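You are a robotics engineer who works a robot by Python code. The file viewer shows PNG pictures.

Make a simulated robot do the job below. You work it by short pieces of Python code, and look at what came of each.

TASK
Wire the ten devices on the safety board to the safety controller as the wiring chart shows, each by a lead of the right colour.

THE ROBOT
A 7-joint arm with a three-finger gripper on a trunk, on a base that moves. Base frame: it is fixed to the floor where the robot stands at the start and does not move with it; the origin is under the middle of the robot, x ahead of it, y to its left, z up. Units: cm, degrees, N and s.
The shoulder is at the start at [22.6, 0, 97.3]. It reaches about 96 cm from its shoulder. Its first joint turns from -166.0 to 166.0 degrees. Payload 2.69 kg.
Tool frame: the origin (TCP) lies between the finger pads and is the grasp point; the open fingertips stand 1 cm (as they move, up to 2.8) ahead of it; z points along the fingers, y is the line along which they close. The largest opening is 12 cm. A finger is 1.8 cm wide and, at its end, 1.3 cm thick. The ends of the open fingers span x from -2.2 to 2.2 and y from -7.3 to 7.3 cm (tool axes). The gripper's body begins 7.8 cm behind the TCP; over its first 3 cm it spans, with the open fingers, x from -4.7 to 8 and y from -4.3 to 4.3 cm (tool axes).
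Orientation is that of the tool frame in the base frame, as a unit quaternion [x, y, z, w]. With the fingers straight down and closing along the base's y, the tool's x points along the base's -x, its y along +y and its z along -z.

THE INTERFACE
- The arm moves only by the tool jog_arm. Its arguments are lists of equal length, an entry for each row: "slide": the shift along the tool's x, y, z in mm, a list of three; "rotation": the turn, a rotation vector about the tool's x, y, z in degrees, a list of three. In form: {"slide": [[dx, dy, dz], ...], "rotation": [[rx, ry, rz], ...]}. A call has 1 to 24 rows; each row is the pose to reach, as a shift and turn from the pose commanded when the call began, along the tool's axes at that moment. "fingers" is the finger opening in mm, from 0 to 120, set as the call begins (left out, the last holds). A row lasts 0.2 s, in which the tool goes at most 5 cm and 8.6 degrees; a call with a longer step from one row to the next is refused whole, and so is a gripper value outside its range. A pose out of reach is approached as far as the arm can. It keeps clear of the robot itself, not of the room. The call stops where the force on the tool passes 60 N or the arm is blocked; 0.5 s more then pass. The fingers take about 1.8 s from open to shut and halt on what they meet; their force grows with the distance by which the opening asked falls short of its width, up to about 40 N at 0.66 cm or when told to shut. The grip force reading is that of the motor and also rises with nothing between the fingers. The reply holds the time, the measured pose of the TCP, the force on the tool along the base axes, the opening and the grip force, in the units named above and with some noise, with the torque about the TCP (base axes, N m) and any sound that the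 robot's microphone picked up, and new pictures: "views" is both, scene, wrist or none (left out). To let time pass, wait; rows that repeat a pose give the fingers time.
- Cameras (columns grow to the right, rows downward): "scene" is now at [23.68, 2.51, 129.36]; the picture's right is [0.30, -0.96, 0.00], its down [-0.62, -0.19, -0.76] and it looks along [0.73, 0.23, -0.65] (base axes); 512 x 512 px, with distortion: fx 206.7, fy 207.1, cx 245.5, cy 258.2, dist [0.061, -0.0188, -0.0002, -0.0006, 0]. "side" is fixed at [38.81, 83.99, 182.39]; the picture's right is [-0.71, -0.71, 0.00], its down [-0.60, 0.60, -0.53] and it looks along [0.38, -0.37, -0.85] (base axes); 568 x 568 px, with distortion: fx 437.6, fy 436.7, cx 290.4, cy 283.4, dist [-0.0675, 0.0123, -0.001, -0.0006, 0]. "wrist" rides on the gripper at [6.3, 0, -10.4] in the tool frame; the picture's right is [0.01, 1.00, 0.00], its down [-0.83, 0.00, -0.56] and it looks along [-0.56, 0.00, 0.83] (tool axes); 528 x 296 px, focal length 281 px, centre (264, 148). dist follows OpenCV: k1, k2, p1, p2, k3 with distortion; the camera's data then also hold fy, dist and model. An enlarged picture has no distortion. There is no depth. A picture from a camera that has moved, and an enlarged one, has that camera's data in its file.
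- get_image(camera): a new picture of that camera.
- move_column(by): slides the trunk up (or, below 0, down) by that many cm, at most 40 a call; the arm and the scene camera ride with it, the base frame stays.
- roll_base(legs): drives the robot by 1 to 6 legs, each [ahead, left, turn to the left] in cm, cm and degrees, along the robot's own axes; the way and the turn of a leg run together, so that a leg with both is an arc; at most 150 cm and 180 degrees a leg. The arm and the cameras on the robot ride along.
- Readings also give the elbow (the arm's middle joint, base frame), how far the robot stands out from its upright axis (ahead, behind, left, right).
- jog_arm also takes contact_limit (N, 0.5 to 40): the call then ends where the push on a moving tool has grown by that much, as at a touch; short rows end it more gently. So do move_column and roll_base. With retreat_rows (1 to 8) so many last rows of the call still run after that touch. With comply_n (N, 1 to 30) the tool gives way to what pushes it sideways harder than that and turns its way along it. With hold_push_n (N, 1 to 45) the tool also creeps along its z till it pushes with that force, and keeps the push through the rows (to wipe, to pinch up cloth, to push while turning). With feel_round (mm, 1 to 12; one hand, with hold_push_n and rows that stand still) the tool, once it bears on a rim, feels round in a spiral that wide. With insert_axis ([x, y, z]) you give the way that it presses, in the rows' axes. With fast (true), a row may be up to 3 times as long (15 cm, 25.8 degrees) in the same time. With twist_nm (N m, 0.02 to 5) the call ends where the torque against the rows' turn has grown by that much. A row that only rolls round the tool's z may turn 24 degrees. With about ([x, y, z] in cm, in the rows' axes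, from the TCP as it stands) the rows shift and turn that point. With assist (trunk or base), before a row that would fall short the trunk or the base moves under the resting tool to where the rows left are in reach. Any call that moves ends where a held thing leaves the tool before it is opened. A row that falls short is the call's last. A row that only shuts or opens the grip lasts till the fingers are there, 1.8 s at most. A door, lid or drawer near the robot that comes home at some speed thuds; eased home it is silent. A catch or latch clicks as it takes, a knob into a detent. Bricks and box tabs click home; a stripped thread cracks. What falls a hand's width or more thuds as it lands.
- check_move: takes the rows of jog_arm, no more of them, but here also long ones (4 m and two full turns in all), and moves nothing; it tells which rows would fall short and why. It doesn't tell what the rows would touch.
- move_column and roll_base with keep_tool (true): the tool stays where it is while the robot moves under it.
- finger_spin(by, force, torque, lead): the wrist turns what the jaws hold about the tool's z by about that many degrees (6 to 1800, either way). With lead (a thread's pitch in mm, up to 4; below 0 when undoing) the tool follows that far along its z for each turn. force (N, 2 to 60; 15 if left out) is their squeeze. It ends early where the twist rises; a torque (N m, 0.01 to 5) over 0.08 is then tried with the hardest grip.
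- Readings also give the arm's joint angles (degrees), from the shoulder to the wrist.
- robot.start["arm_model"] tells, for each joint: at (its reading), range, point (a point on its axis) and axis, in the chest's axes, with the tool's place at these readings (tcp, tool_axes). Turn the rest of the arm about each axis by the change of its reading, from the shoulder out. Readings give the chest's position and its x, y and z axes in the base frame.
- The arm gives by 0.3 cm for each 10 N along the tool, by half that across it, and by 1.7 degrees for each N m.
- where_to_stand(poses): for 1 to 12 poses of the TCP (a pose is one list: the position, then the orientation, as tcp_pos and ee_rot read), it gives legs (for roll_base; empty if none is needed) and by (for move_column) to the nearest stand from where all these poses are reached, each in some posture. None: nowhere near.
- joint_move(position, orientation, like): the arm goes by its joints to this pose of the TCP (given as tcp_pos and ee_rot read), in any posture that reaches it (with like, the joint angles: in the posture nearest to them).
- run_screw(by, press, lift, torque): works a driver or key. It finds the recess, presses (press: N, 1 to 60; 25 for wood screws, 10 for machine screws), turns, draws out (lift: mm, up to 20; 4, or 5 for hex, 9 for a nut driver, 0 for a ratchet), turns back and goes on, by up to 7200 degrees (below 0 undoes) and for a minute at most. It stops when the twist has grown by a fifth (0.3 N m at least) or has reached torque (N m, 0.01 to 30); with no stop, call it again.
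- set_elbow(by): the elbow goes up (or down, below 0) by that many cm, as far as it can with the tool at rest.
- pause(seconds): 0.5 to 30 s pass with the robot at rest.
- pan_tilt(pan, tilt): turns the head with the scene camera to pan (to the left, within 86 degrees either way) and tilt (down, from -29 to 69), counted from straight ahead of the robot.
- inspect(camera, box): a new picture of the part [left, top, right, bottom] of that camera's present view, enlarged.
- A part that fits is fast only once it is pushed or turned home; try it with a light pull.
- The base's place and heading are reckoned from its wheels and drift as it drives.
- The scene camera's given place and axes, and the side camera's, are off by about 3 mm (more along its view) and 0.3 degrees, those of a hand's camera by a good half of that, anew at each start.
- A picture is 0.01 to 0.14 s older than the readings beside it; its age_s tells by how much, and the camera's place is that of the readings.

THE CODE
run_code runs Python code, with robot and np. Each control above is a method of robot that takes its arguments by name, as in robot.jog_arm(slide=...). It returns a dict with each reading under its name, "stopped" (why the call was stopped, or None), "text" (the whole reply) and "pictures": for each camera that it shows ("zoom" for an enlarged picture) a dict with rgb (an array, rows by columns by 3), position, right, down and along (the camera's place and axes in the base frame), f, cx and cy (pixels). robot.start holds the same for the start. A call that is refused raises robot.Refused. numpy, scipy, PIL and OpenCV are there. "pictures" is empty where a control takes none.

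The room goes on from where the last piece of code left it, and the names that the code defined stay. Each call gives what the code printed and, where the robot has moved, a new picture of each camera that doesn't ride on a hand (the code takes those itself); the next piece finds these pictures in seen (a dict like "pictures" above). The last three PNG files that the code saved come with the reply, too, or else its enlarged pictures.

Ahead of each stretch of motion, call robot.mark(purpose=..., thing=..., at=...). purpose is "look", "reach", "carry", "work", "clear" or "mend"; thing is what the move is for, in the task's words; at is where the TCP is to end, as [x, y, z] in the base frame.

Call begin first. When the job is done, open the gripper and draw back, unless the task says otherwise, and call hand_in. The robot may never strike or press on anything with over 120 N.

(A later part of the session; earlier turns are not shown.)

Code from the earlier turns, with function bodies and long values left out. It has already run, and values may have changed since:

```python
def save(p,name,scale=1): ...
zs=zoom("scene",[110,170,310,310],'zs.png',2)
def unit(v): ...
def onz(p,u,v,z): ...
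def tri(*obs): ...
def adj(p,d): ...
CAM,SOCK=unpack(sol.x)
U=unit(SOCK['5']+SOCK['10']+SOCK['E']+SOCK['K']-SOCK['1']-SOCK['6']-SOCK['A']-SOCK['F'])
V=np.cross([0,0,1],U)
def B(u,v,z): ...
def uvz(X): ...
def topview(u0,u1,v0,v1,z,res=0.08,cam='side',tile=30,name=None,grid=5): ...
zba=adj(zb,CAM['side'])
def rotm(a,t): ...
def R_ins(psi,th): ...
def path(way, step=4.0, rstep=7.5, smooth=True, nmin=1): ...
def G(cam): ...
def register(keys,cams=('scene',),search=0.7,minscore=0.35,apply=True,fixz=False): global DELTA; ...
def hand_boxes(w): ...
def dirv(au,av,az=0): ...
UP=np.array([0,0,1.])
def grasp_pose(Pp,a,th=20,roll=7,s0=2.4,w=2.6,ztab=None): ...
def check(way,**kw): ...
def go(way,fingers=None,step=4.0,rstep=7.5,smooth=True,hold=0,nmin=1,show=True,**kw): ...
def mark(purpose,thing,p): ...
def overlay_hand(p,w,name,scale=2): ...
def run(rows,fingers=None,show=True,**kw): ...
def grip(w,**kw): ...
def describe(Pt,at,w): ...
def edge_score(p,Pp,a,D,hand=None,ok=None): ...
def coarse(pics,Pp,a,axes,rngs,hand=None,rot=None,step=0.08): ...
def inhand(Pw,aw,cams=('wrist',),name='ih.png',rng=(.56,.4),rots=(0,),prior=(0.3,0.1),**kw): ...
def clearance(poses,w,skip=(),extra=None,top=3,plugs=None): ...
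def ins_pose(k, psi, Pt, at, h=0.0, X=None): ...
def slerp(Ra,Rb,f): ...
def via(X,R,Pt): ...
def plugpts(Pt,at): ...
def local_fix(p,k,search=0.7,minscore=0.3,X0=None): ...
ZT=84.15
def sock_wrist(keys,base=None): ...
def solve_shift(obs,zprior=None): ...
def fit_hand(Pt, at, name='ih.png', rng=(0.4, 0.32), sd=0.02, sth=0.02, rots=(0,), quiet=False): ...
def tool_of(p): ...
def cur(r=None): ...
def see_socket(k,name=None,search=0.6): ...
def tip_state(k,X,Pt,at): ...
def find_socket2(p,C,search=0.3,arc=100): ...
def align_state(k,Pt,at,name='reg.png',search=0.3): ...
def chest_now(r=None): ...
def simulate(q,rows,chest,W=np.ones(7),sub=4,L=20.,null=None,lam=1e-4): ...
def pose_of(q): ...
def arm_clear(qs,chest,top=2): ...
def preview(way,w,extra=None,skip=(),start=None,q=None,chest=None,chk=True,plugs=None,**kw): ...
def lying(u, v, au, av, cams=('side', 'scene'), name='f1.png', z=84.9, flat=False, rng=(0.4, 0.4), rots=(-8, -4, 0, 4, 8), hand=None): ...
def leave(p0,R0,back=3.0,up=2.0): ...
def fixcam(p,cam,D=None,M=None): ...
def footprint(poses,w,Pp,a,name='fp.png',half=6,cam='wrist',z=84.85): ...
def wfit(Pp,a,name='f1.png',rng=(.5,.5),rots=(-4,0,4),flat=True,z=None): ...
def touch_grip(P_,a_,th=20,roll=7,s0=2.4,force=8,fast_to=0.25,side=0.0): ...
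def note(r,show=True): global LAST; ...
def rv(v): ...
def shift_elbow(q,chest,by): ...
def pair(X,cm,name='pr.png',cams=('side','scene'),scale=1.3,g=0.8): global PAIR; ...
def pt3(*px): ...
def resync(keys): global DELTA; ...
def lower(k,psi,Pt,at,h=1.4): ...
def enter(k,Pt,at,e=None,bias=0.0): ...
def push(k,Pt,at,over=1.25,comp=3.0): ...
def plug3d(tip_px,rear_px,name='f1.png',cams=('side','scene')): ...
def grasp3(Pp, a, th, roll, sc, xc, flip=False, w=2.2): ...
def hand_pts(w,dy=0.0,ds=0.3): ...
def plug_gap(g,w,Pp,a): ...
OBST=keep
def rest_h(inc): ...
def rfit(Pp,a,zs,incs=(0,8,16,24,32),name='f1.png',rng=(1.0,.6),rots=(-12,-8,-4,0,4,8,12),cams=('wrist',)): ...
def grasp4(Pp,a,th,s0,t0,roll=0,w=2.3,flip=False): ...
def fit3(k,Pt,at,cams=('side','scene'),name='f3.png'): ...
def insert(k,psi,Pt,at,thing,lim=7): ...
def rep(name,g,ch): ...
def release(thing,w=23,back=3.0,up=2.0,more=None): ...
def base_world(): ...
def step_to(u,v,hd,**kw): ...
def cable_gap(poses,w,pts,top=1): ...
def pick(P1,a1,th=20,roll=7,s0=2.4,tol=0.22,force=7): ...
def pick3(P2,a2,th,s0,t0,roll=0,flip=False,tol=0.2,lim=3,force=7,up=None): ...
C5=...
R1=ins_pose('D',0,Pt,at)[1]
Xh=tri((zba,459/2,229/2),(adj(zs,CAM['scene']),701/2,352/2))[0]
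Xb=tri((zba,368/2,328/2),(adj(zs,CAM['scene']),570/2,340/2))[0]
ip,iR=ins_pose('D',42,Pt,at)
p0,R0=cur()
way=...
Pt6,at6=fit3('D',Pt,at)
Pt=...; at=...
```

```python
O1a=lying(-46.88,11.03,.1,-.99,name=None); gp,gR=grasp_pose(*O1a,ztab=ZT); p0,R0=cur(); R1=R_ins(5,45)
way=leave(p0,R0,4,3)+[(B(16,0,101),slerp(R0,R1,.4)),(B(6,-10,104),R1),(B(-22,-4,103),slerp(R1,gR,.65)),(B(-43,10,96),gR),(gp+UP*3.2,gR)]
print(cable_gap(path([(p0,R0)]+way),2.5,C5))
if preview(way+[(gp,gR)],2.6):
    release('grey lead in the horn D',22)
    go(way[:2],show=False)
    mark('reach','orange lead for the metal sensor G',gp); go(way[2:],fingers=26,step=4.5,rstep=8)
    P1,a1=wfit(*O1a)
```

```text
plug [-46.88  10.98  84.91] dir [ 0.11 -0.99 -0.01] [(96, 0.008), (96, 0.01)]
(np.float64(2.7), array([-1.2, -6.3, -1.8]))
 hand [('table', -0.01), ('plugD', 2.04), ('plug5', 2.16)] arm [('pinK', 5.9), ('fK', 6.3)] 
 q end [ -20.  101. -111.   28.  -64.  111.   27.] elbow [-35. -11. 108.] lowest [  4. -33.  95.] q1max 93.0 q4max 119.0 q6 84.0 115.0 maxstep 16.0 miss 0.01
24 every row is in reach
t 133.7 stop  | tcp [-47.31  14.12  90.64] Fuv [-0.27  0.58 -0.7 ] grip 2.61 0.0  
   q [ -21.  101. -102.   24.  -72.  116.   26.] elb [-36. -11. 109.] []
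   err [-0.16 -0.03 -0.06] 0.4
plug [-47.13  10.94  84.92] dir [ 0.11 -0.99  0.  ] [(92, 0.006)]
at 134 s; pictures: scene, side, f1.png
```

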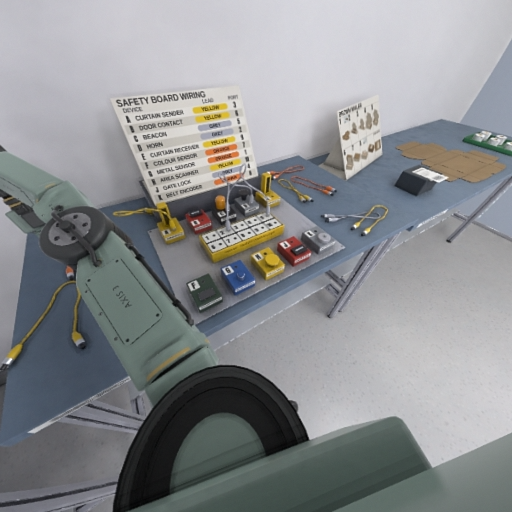

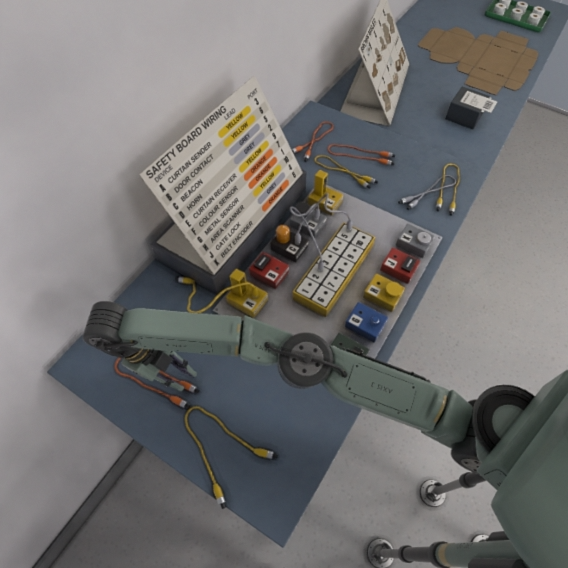

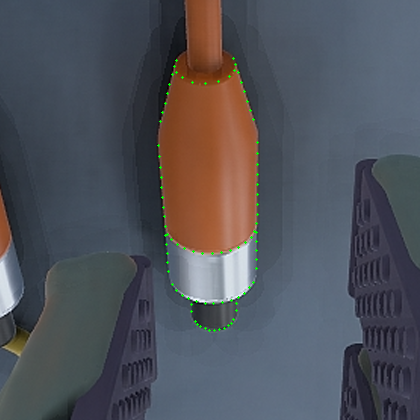

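```python
Pt,at=pick(P1,a1)
ip,iR=ins_pose('1',0,Pt,at); p0,R0=cur()
way=[(p0+UP*2.2+U*0.5,R0),via(B(-39,8,89),slerp(R0,iR,0.12),Pt),via(B(-26,1,93),slerp(R0,iR,0.55),Pt),via(B(-13.5,1.8,94),slerp(R0,iR,.95),Pt),(ip+UP*3.3,iR)]
preview(way+[(ip,iR)],1.5)
```

```text
touch: True at [-0.17 -0.04 -0.05] F [0.2, 0.1, 0.8]
plug [-47.16  11.11  84.91] dir [ 0.11 -0.99  0.  ] [(90, 0.008)]
in hand: shoulder [-2.3   0.01  3.41] theta 20.0 yaw -0.2 s0 2.40 t0 0.14
t 137.9 stop  | tcp [-47.71  14.23  87.38] Fuv [1.3  0.72 0.4 ] grip 1.51 25.0  
   q [ -21.   99. -103.   26.  -73.  113.   26.] elb [-36. -11. 107.] []
in hand: shoulder [-2.29  0.06  3.41] theta 19.8 yaw -0.3 s0 2.41 t0 0.05
   n 90 med 0.01
 hand [('ctrl', 0.32), ('plug2', 2.4), ('fG', 2.46)] arm [('fG', 6.5), ('devG', 7.7)] 
 q end [  94.   81.  -91.  142. -146.   41.   53.] elbow [  6. -55.  96.] lowest [  6. -55.  96.] q1max 94.0 q4max 144.0 q6 41.0 112.0 maxstep 19.0 miss 0.01
15 every row is in reach
at 138 s; pictures: scene, side, ih.png
```

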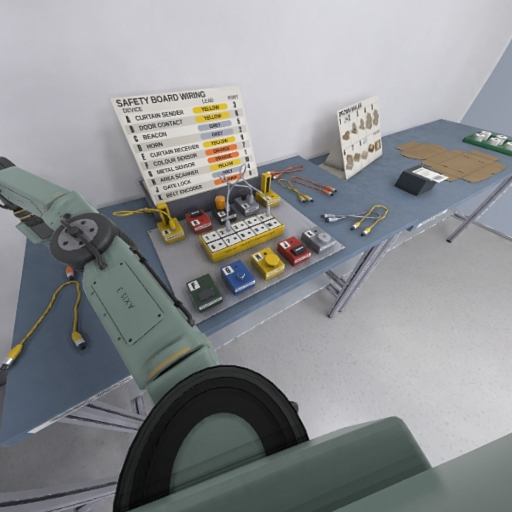

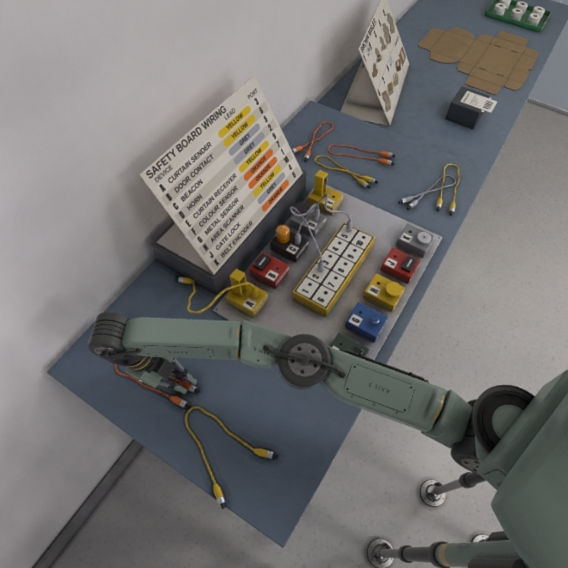

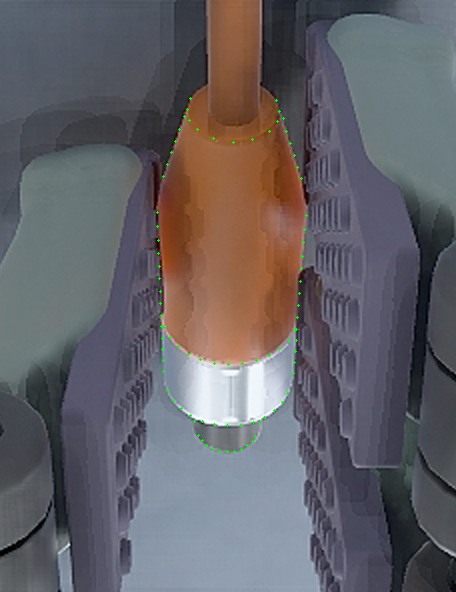

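```python
ip,iR=ins_pose('1',5,Pt,at)
way=[(p0+UP*2.2+U*0.5,R0),via(B(-39,11,89),slerp(R0,iR,0.12),Pt),via(B(-26,3,93.5),slerp(R0,iR,0.55),Pt),via(B(-13.5,1.8,94),slerp(R0,iR,.95),Pt),(ip+UP*3.3,iR)]
if preview(way+[(ip,iR)],1.5):
    mark('carry','orange lead of the metal sensor G to port 1',ip)
    go(way,step=3.0,rstep=6.5)
    Pt,at=fit_hand(Pt,at,sd=0.03)
    resync(['1','3','B','4'])
    pair(B(-24,4,92),20)
```

```text
hand [('ctrl', 0.32), ('plug2', 2.37), ('fG', 2.43)] arm [('fG', 6.7), ('fH', 7.5)] 
 q end [  96.   80.  -91.  139. -136.   35.   42.] elbow [  5. -56.  96.] lowest [  5. -56.  96.] q1max 96.0 q4max 142.0 q6 35.0 112.0 maxstep 16.0 miss 0.01
15 every row is in reach
t 141.9 stop  | tcp [-10.09  -0.17  95.49] Fuv [-0.78  0.18 -0.8 ] grip 1.51 24.7  
   q [  94.   74.  -82.  139. -126.   44.   32.] elb [  5. -54.  93.] []
   err [ 0.11  0.09 -0.08] 0.17
in hand: shoulder [-2.27  0.06  3.36] theta 18.9 yaw 0.1 s0 2.38 t0 0.05
   n 90 med 0.01
   1 [-0.17 -0.03] 0.69
   3 [-0.18  0.01] 0.74
   B [-0.21 -0.06] 0.3
   4 [-0.18  0.03] 0.73
   shift [-0.18  0.01 -0.02]
at 143 s; pictures: scene, side, ih.png, pr.png
```

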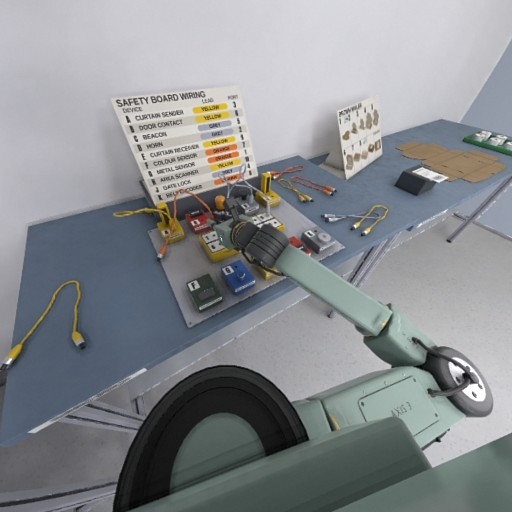

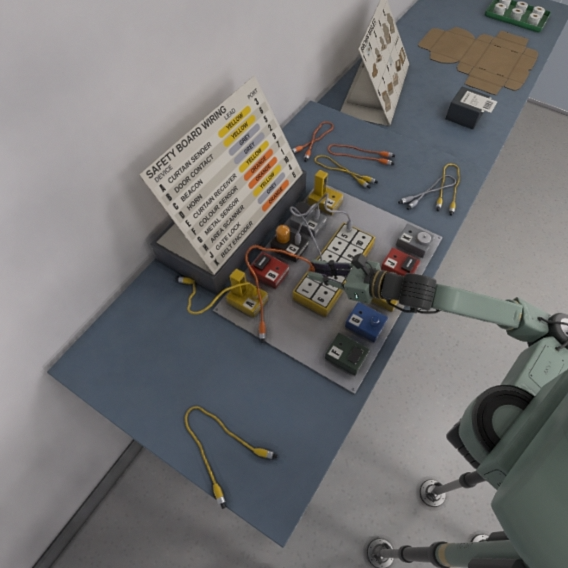

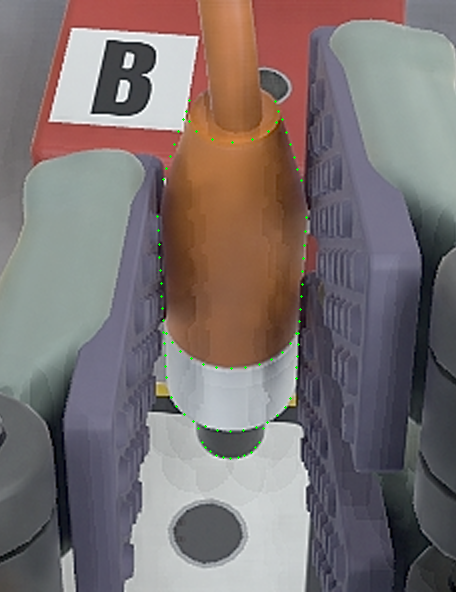

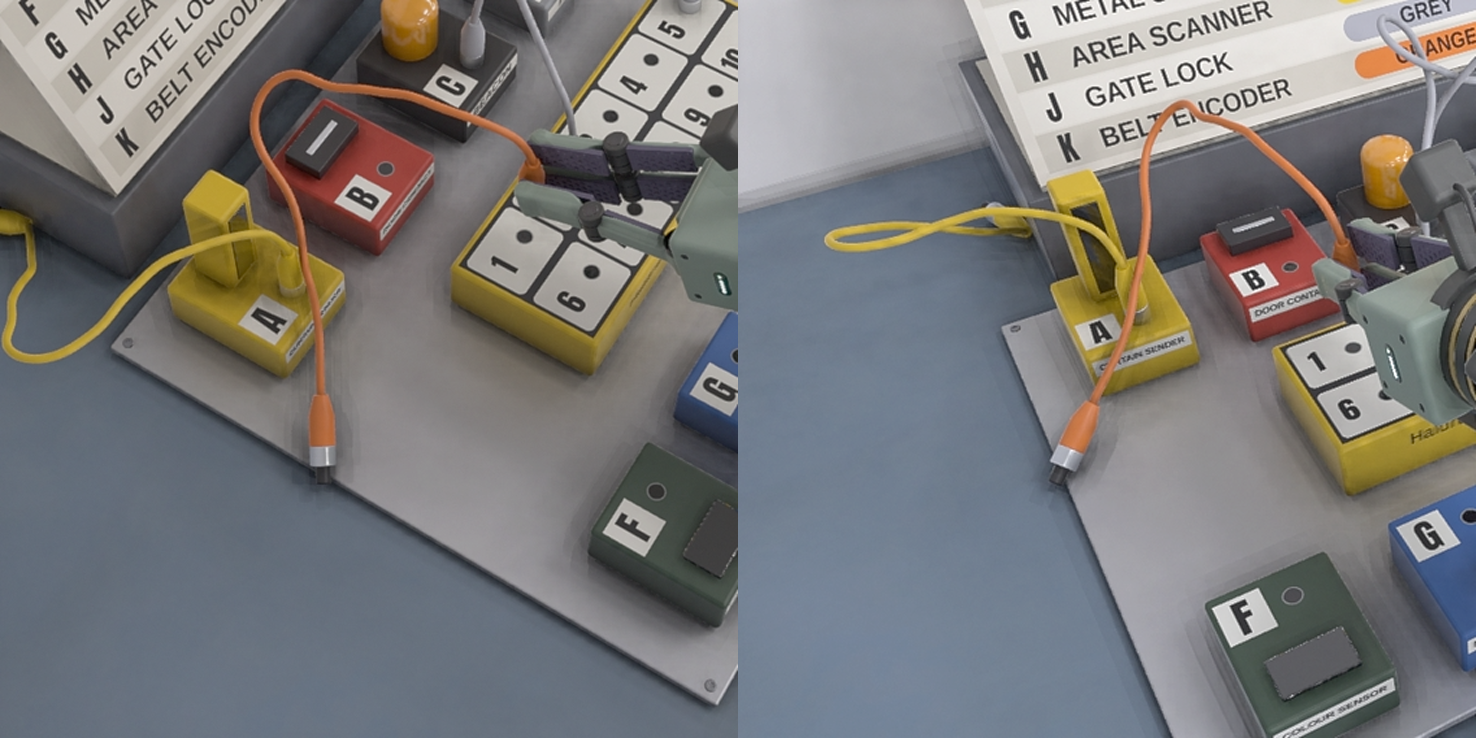

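```python
print(insert('1',5,Pt,at,'orange lead of the metal sensor G into port 1'))
pair(B(-25,6,87),8)
```

```text
t 146.1 stop stopped in row 14: the force on the tool changed by as much as was ask | tcp [-10.08  -0.24  92.69] Fuv [1.19 0.23 1.4 ] grip 1.51 25.2  
   q [  96.   69.  -87.  140. -131.   42.   30.] elb [  4. -55.  90.] []
   shoulder - socket [0.04 0.11 0.47]
t 148.8 stop  | tcp [-10.11  -0.22  92.07] Fuv [ 0.79 -3.17 -2.5 ] grip 1.51 24.8 HEARD snap 
   q [  96.   68.  -87.  140. -132.   43.   30.] elb [  4. -55.  89.] []
   shoulder - socket [-0.    0.04 -0.19] lean [-0.25 -0.56]
True
at 149 s; pictures: scene, side, pr.png
```

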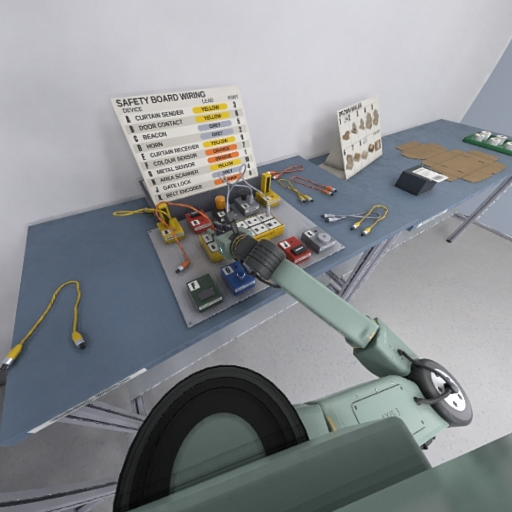

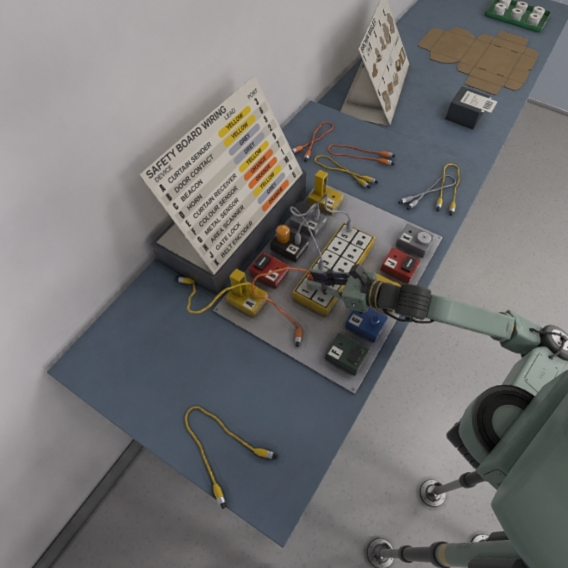

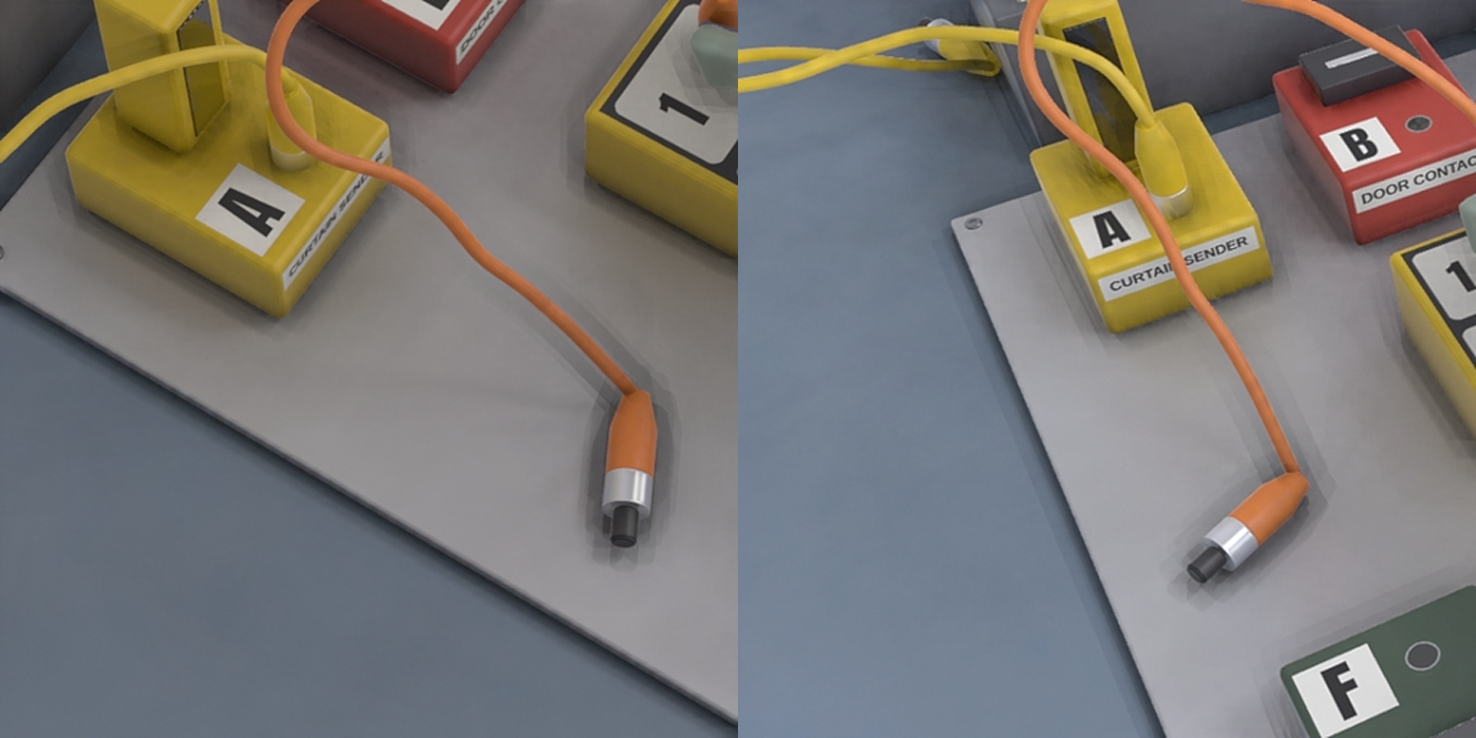

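```python
P1,a1=plug3d([(623,540),(1199,574)],[(637,396),(1298,480)])
Oc=np.array([pt3(*px) for px in [[(637,396),(1298,480)],[(490,262),(1205,310)],[(400,180),(1140,195)],[(275,90),(1027,45)]]])
pair(B(-19,2,92),13)
```

```text
[-25.09  -3.19  85.41] [0.02, 0.02]
[-20.77  -1.03  85.6 ] [0.01, 0.01]
plug [-24.31  -2.8   85.54] dir [-0.89 -0.46  0.01] [(96, 0.01), (96, 0.012)]
[-20.77  -1.03  85.6 ] [0.01, 0.01]
[-21.28   4.09  89.95] [0.13, 0.13]
[-21.82   6.89  93.28] [0.1, 0.1]
[-23.38   9.96  98.04] [0.06, 0.06]
at 149 s; pictures: f1.png, pr.png
```

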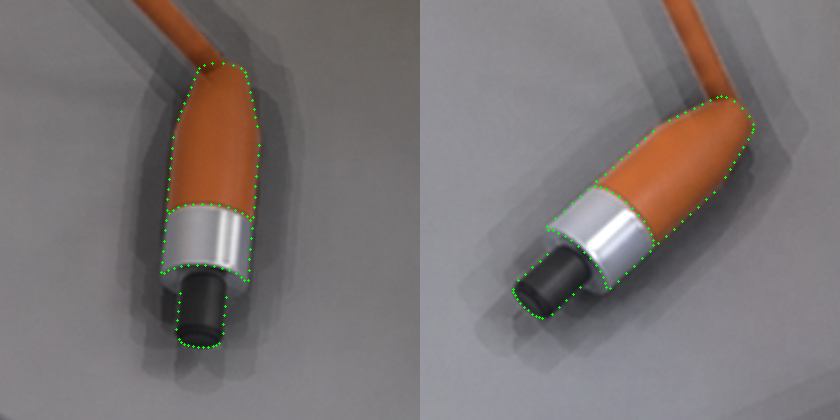

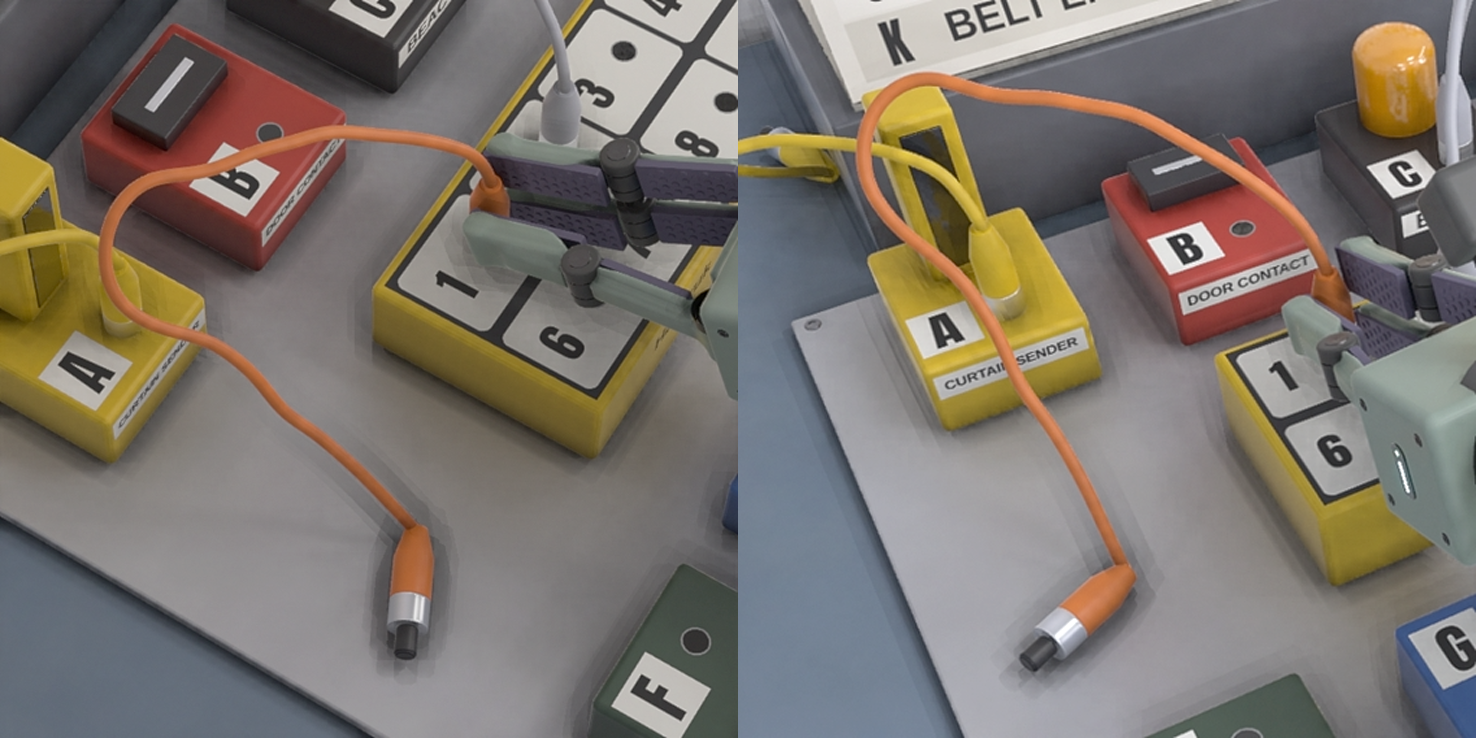

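```python
Oc=np.vstack([Oc,[pt3((200,170),(1010,97)),pt3((340,132),(1150,120)),pt3((460,148),(1285,215)),B(-10.4,2.3,92.9)]])
OBST['board']=('b',(-28,-20.4,84),(26,20.4,84.77))
for th in(8,14,20):
    for yaw in(0,-12,-24):
        c0=P1-a1*2.4; a_=rotm(UP,np.radians(yaw))@unit(a1*[1,1,0]); w_=2.5+abs(yaw)*0.045
        g=grasp_pose(c0+a_*2.4,a_,th,5,2.4,w_); print(th,yaw,(a_@np.c_[U,V]).round(2),clearance([g],w_,top=2,skip=('board','table')),cable_gap([g],w_,Oc[1:]))
for th in(8,14,20):
    t=np.radians(th); at_=np.array([-np.cos(t),0,np.sin(t)]); Pt_=np.array([0,0,2.6])+at_*2.45-np.array([np.sin(t),0,np.cos(t)])*(0.8-2.2*np.sin(t))
    print(th,[(psi,clearance([ins_pose('G',psi,Pt_,at_)],2.2,top=2,skip=('devG',))) for psi in(0,10,20)])
```

```text
[-18.5    9.31  98.74] [0.18, 0.18]
[-14.59   6.16  98.43] [0.05, 0.05]
[-11.19   3.3   95.12] [0.11, 0.11]
8 0 [-0.89 -0.46] [('plug1', 3.25), ('ctrl', 3.68)] (np.float64(0.5), array([  8.6,  -2. , -11.9]))
8 -12 [-0.96 -0.26] [('plug1', 3.07), ('ctrl', 3.99)] (np.float64(1.1), array([  9. ,  -2.6, -10.6]))
8 -24 [-1.   -0.06] [('plug1', 2.8), ('ctrl', 4.57)] (np.float64(1.2), array([ 0.5, -5.3, -2.8]))
14 0 [-0.89 -0.46] [('plug1', 1.99), ('ctrl', 3.31)] (np.float64(0.1), array([  8.1,  -0.3, -11.2]))
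14 -12 [-0.96 -0.26] [('plug1', 1.77), ('ctrl', 3.57)] (np.float64(0.4), array([  8.1,  -2.2, -10.8]))
14 -24 [-1.   -0.06] [('plug1', 1.6), ('ctrl', 4.11)] (np.float64(1.2), array([-0.1, -5.3, -2.6]))
20 0 [-0.89 -0.46] [('plug1', 0.81), ('ctrl', 2.91)] (np.float64(0.2), array([  5.9,  -1.5, -12.6]))
20 -12 [-0.96 -0.26] [('plug1', 0.6), ('ctrl', 3.14)] (np.float64(0.4), array([ 8.6, -0.5, -9.4]))
20 -24 [-1.   -0.06] [('plug1', 0.54), ('ctrl', 3.63)] (np.float64(1.0), array([ 8.4, -2.8, -8.9]))
8 [(0, [('fG', 0.26), ('devH', 2.49)]), (10, [('fG', 0.23), ('devH', 1.6)]), (20, [('fG', 0.19), ('devH', 1.22)])]
14 [(0, [('fG', 0.58), ('devH', 3.0)]), (10, [('fG', 0.52), ('devH', 2.2)]), (20, [('fG', 0.44), ('fH', 1.33)])]
20 [(0, [('fG', 0.8), ('devH', 3.32)]), (10, [('fG', 0.75), ('devH', 2.71)]), (20, [('fG', 0.64), ('fH', 1.52)])]
at 149 s; pictures: none, as the robot has not moved
```

```python
c0=P1-a1*2.4; aO=rotm(UP,np.radians(-12))@unit(a1*[1,1,0]); gp,gR=grasp_pose(c0+aO*2.4,aO,16,5,2.4,3.1)
way=release('orange lead in port 1',24); p0,R0=cur()
go(way+[(p0-V*4.5+UP*5,R0)],show=False)
mark('reach','free plug of the orange lead of the metal sensor G',gp)
step_to(-35,-75,-2.1)
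register(['B','E','3','4','6','7','8','F','G','H'],search=1.0,fixz=True)
p0,R0=cur()
way=[(B(-17,-12,100),slerp(R0,gR,.5)),(B(-24,-5,95),slerp(R0,gR,.95)),(gp+UP*3.2,gR)]
if preview(way+[(gp,gR)],3.1):
    go(way,fingers=31)
    P2,a2=wfit(P1,a1); w=G('wrist'); save(w,'w.png',1.5)
```

```text
leg [-7.3 -2.1  0.4]
t 152.5 stop  | tcp [-10.61 -12.34  96.57] Fuv [-0.21 -0.46  0.3 ] grip 2.39 0.0  
   q [ 103.   74.  -81.  146. -122.   43.   30.] elb [  3. -67.  93.] []
   base [-34.95 -75.18] -2.2
scene B [ 0.08 -0.02  0.  ] 0.45
scene E [ 0.1  -0.01  0.  ] 0.42
scene 3 [0.91 0.2  0.  ] 0.25
scene 4 [ 0.11 -0.06  0.  ] 0.52
scene 6 [0.12 0.09 0.  ] 0.16
scene 7 [-0.6   1.02  0.  ] 0.29
scene 8 [0.39 0.98 0.  ] 0.3
scene F [ 0.11 -0.01  0.  ] 0.37
scene G [ 0.11 -0.01  0.  ] 0.28
scene H [ 0.7  -0.34  0.  ] 0.39
DELTA [ 0.21  1.03  0.15 -0.43] rms 3.0 5
 hand [('board', 0.01), ('table', 0.63), ('plug1', 1.35)] arm [('plug1', 12.1), ('fH', 13.6)] 
 q end [ 41.  97. -86.  84. -67.  96. 106.] elbow [ -2. -31. 107.] lowest [  4. -65.  95.] q1max 99.0 q4max 147.0 q6 52.0 98.0 maxstep 10.0 miss 0.00
17 every row is in reach
t 156.9 stop  | tcp [-21.21  -1.44  90.96] Fuv [ 0.37 -0.19 -0.7 ] grip 3.07 0.1  
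   q [ 41.  99. -84.  84. -65.  98. 106.] elb [ -2. -31. 109.] []
   err [0.12 0.01 0.22] 0.41
plug [-24.4   -2.65  85.65] dir [-0.89 -0.45  0.  ] [(86, 0.003)]
at 157 s; pictures: scene, side, reg.png, f1.png, w.png
```

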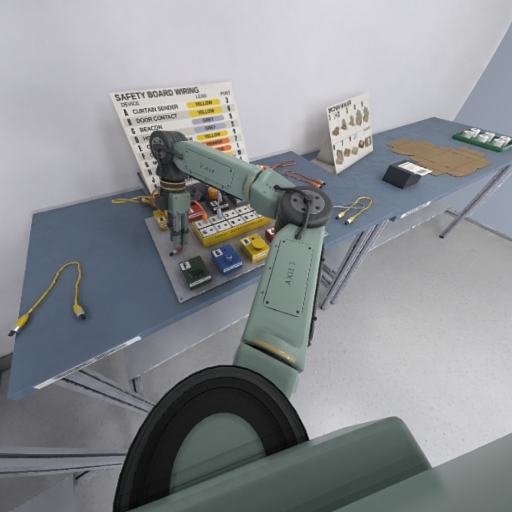

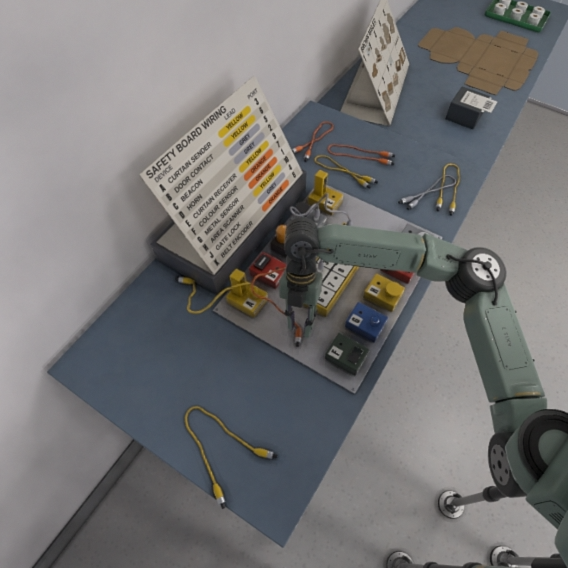

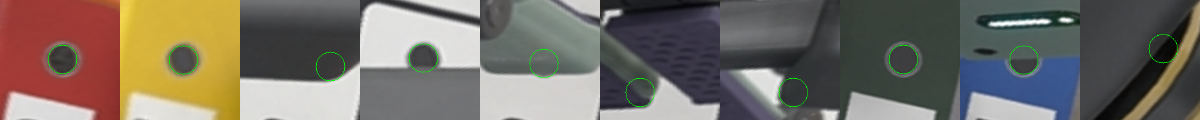

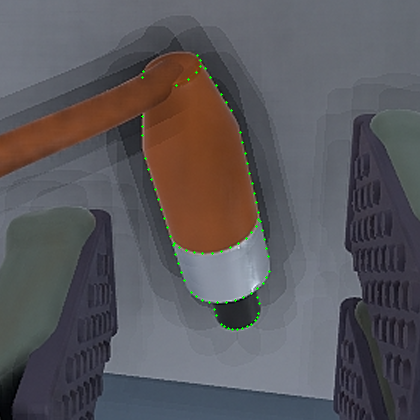

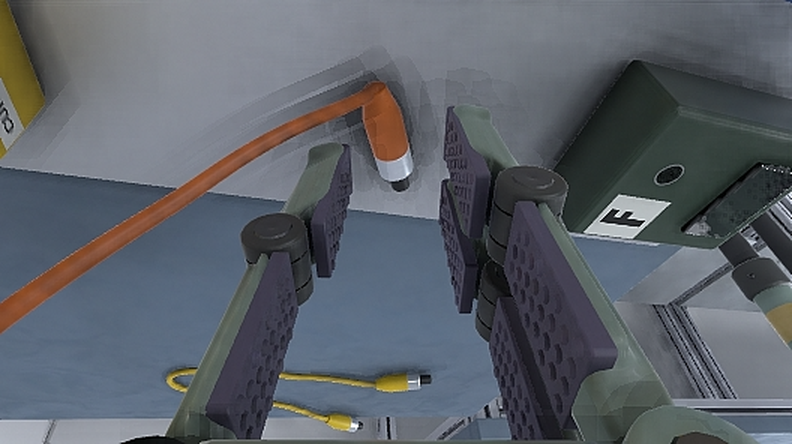

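```python
c0=P2-a2*2.4; aO=rotm(UP,np.radians(-12))@unit(a2*[1,1,0]); Pv=c0+aO*2.4
Pt,at=touch_grip(Pv,aO,16,5,2.45,fast_to=0.3)
hp,hR=cur(); P3,a3=wfit(P2,a2,name=None); c=P3-a3*2.4; Pt,at=hR.T@(c+aO*2.4-hp),hR.T@aO; describe(Pt,at,3.1)
grip(7)
Pt,at=fit_hand(Pt*[1,0,1]+[0,.06,0],at,sd=0.03,rng=(.6,.3),rots=(-4,0,4))
ip,iR=ins_pose('G',8,Pt,at); p0,R0=cur()
way=[(p0+UP*3,R0),via(B(-21,-7,93),slerp(R0,iR,0.45),Pt),via(B(-14,-12,95),slerp(R0,iR,0.9),Pt),(ip+UP*3.5,iR)]
preview(way+[(ip,iR)],1.5)
```

```text
touch: True at [ 0.13 -0.19 -0.06] F [-0.2, 0.3, -0.2]
plug [-24.48  -2.59  85.67] dir [-0.89 -0.45  0.  ] [(87, 0.005)]
in hand: shoulder [-2.35  0.12  3.13] theta 16.3 yaw -0.2 s0 2.36 t0 0.28
t 162.6 stop  | tcp [-21.59  -1.24  88.02] Fuv [0.5  0.39 3.4 ] grip 1.51 31.2  
   q [ 41.  97. -86.  84. -66.  95. 106.] elb [ -2. -31. 107.] []
in hand: shoulder [-2.37  0.14  3.16] theta 16.2 yaw 1.5 s0 2.43 t0 0.16
   n 87 med 0.008
 hand [('devG', 0.24), ('fG', 0.64), ('devH', 2.55)] arm [('table', 14.6), ('plug1', 15.4)] 
 q end [ 113.   56.  -90.  145. -116.   44.    6.] elbow [ -4. -69.  82.] lowest [ -4. -69.  82.] q1max 113.0 q4max 147.0 q6 44.0 97.0 maxstep 17.0 miss 0.00
18 would fall short: row 14, 15, 16, 17, 18 (row 14: joint 4 at its end (1 is at the shoulder); short by 1.5 cm and 7.0 degrees; another posture of the arm reaches the last pose; with assist the robot looks for a place from which the rows are in reach)
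at 163 s; pictures: scene, side, ih.png
```

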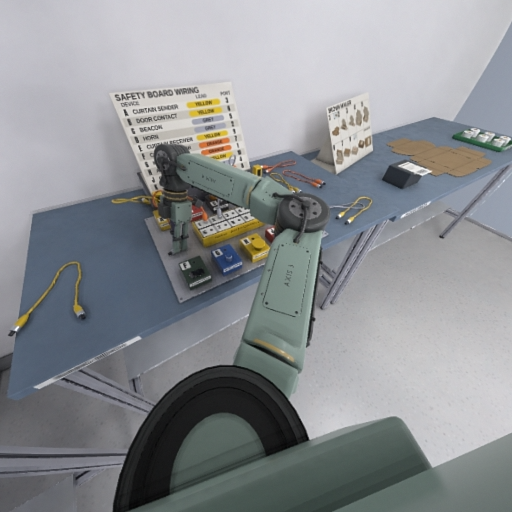

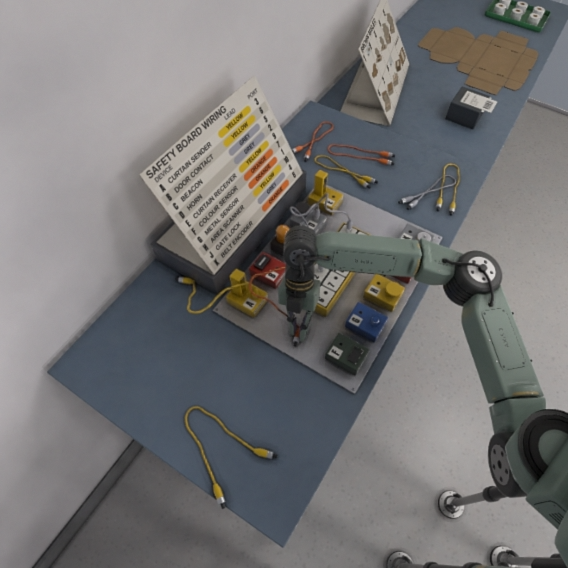

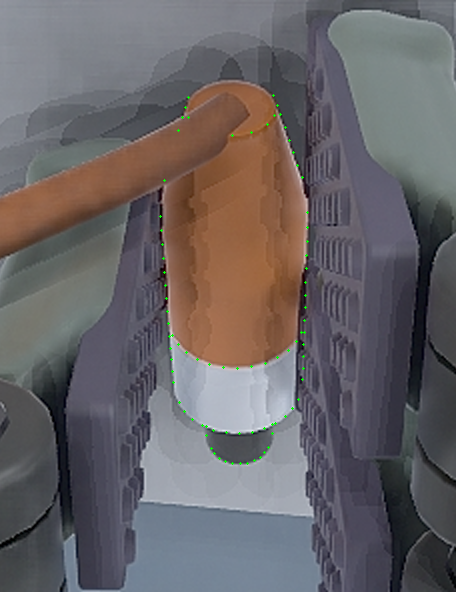

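```python
for psi in(18,24):
    ip,iR=ins_pose('G',psi,Pt,at)
    way=[(p0+UP*3,R0),via(B(-19,-7,93.5),slerp(R0,iR,0.35),Pt),via(B(-11.5,-11.5,95.5),slerp(R0,iR,0.8),Pt),(ip+UP*3.5,iR)]
    preview(way+[(ip-UP*1.2,iR)],1.5,skip=('devG',))
    print(clearance([(ip,iR)],2.3,skip=('devG',)))
```

```text
hand [('fG', -0.44), ('devH', 0.98), ('fH', 1.68)] arm [('table', 13.1), ('fH', 14.0)] 
 q end [113.  56. -88. 138. -94.  44. -16.] elbow [ -4. -69.  82.] lowest [ -4. -69.  82.] q1max 113.0 q4max 141.0 q6 44.0 97.0 maxstep 15.0 miss 0.00
19 every row is in reach
[('fG', 0.57), ('fH', 1.73), ('devH', 2.13)]
 hand [('fG', -0.49), ('fH', 0.93), ('devH', 0.95)] arm [('table', 12.5), ('fH', 13.1)] 
 q end [110.  49. -83. 134. -87.  54. -26.] elbow [ -5. -66.  79.] lowest [ -5. -66.  79.] q1max 110.0 q4max 137.0 q6 54.0 97.0 maxstep 15.0 miss 0.00
19 every row is in reach
[('fG', 0.51), ('fH', 1.0), ('devH', 1.88)]
at 163 s; pictures: scene, side
```

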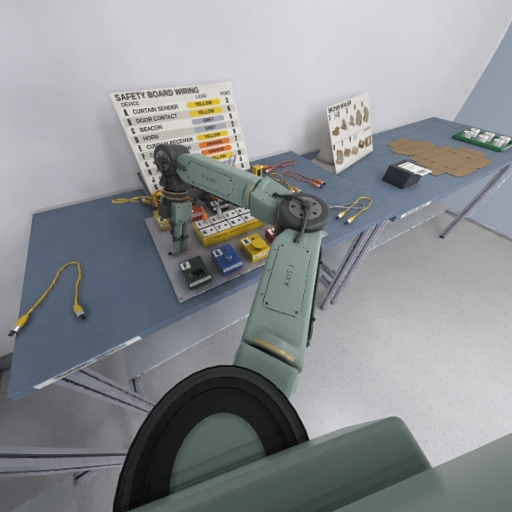

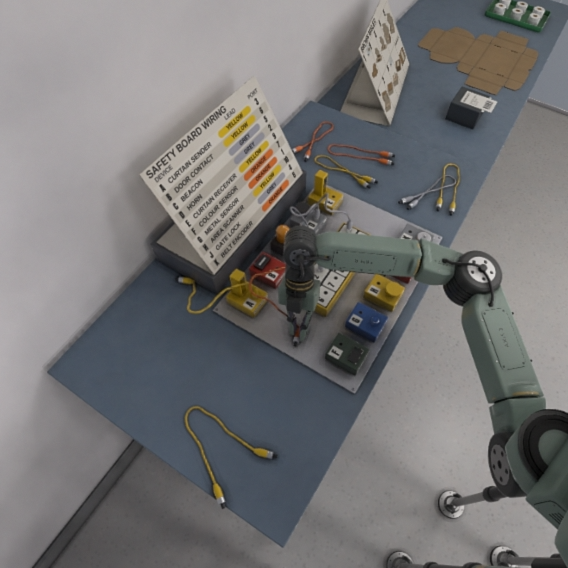

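```python
Xg=tri((zba,800/2,752/2),(adj(zs,CAM['scene']),295/2,650/2))[0]; print('G sensor top',uvz(Xg))
ip,iR=ins_pose('G',18,Pt,at)
way=[(p0+UP*3,R0),via(B(-19,-7,93.5),slerp(R0,iR,0.35),Pt),via(B(-11.5,-11.5,95.5),slerp(R0,iR,0.8),Pt),(ip+UP*3.5,iR)]
mark('carry','orange lead from port 1 to the metal sensor G',ip)
go(way,step=3.0,rstep=7)
Pt,at=fit_hand(Pt,at,sd=0.03)
resync(['G','F','H','6','7','8'])
pair(B(-12,-4,96),16)
```

```text
G sensor top [-10.94 -16.32  89.51]
t 167.1 stop  | tcp [ -9.62 -14.48  94.67] Fuv [ 1.2   0.74 -0.5 ] grip 1.48 30.9  
   q [109.  61. -80. 139. -92.  45. -10.] elb [ -1. -68.  85.] []
   err [-0.22 -0.23  0.05] 0.44
in hand: shoulder [-2.39  0.09  3.16] theta 16.1 yaw 0.7 s0 2.45 t0 0.15
   n 90 med 0.01
   G [-0.08 -0.05] 0.51
   F [-0.05 -0.05] 0.6
   H [-0.11 -0.04] 0.63
   6 [-0.07  0.6 ] 0.07
   7 [-0.11 -0.1 ] 0.79
   8 [-0.12 -0.09] 0.72
   shift [-0.09 -0.01 -0.06]
at 167 s; pictures: scene, side, ih.png, pr.png
```

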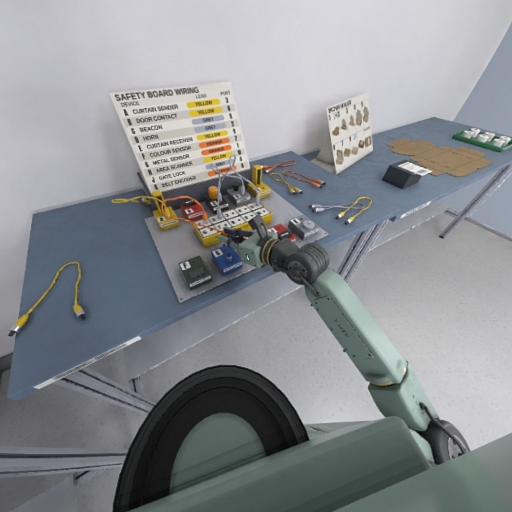

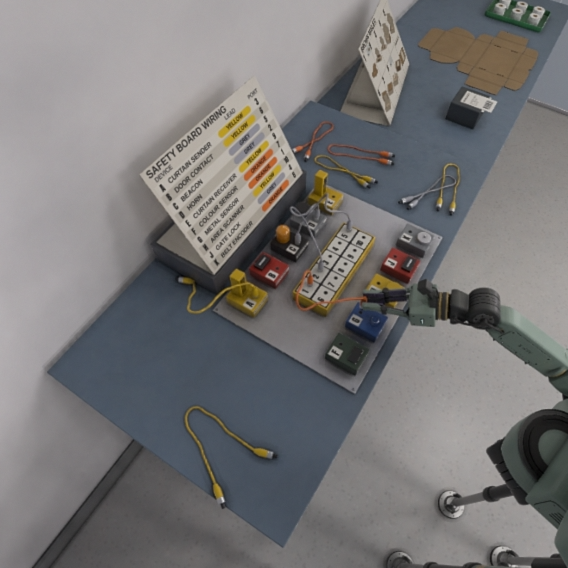

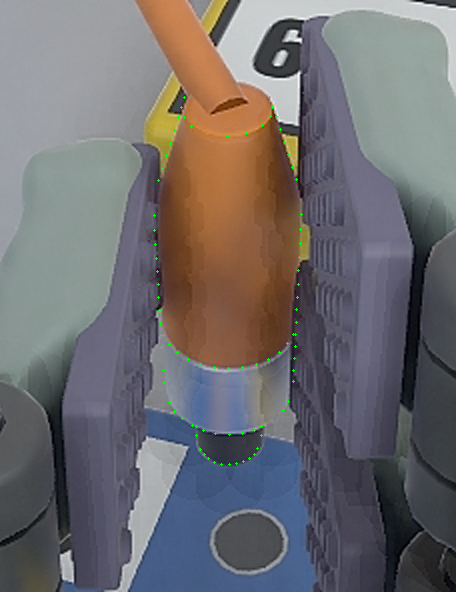

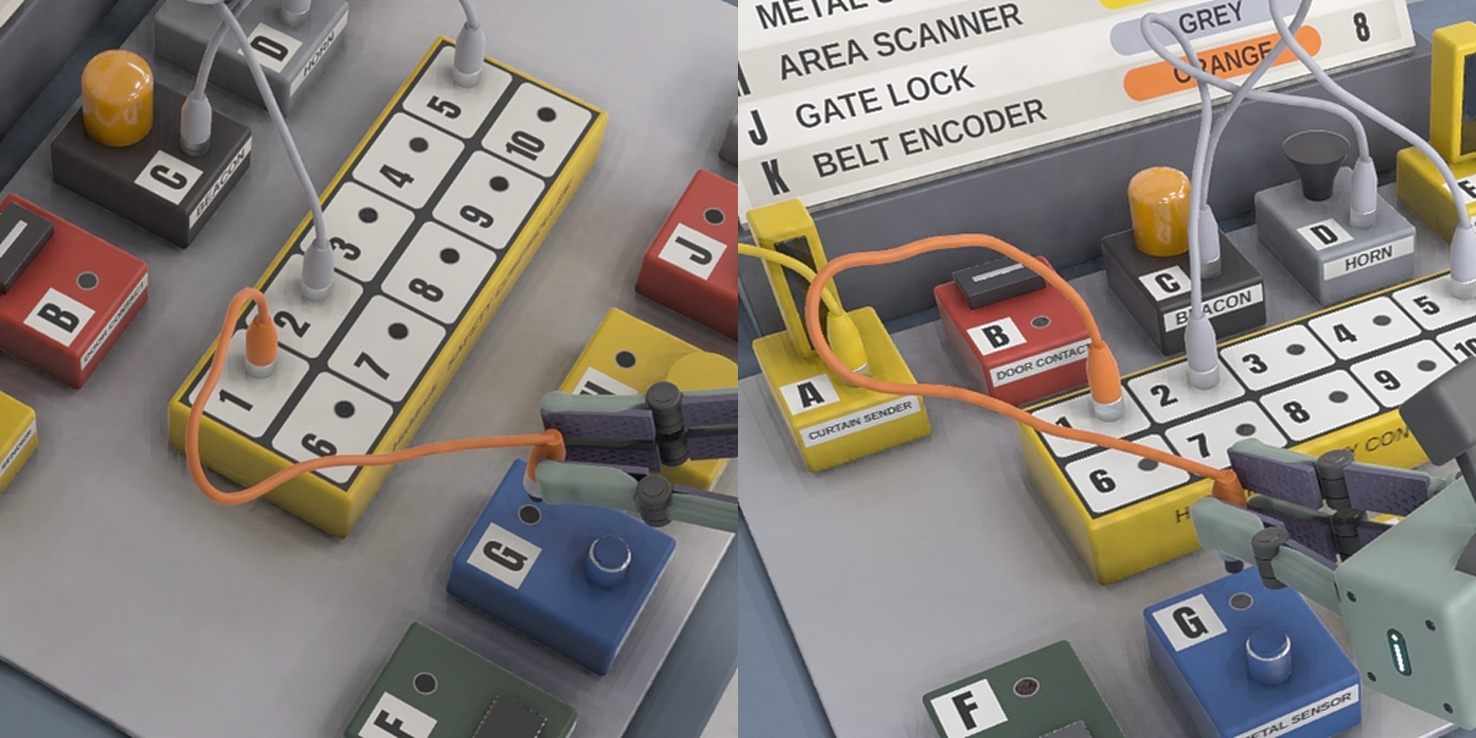

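```python
OBST['fG']=('c',(-11.05,-16.35),1.0,89.55)
Pt6,at6=fit3('G',Pt,at,name=None)
if np.linalg.norm(Pt6-Pt)<0.25: Pt,at=(Pt6+Pt)/2,unit(at6+at)
print(insert('G',18,Pt,at,'orange lead from port 1 into the metal sensor G'))
pair(B(-15,-2,95),16)
```

```text
side socket G off [-0.    0.01] score 0.71
   scene socket G off [-0.06  0.03] score 0.43
plug [-10.55 -12.27  91.51] dir [-0.02 -0.01 -1.  ] [(89, 0.013), (49, 0.013), (34, 0.01)]
in hand: shoulder [-2.4   0.09  3.18] theta 16.3 yaw 0.6 s0 2.45 t0 0.15
t 170.6 stop stopped in row 14: the force on the tool changed by as much as was ask | tcp [ -9.43 -14.5   91.96] Fuv [-2.18 -2.26  0.6 ] grip 1.48 30.0  
   q [112.  58. -85. 138. -93.  44. -15.] elb [ -2. -69.  83.] []
   shoulder - socket [ 0.22 -0.07  0.53]
t 173.2 stop  | tcp [ -9.46 -14.45  91.5 ] Fuv [-0.67 -0.66 -3.1 ] grip 1.48 30.9 HEARD snap 
   q [112.  58. -86. 138. -93.  44. -16.] elb [ -3. -69.  84.] []
   shoulder - socket [ 0.15 -0.05 -0.07] lean [ 0.23 -0.2 ]
True
at 173 s; pictures: scene, side, pr.png
```

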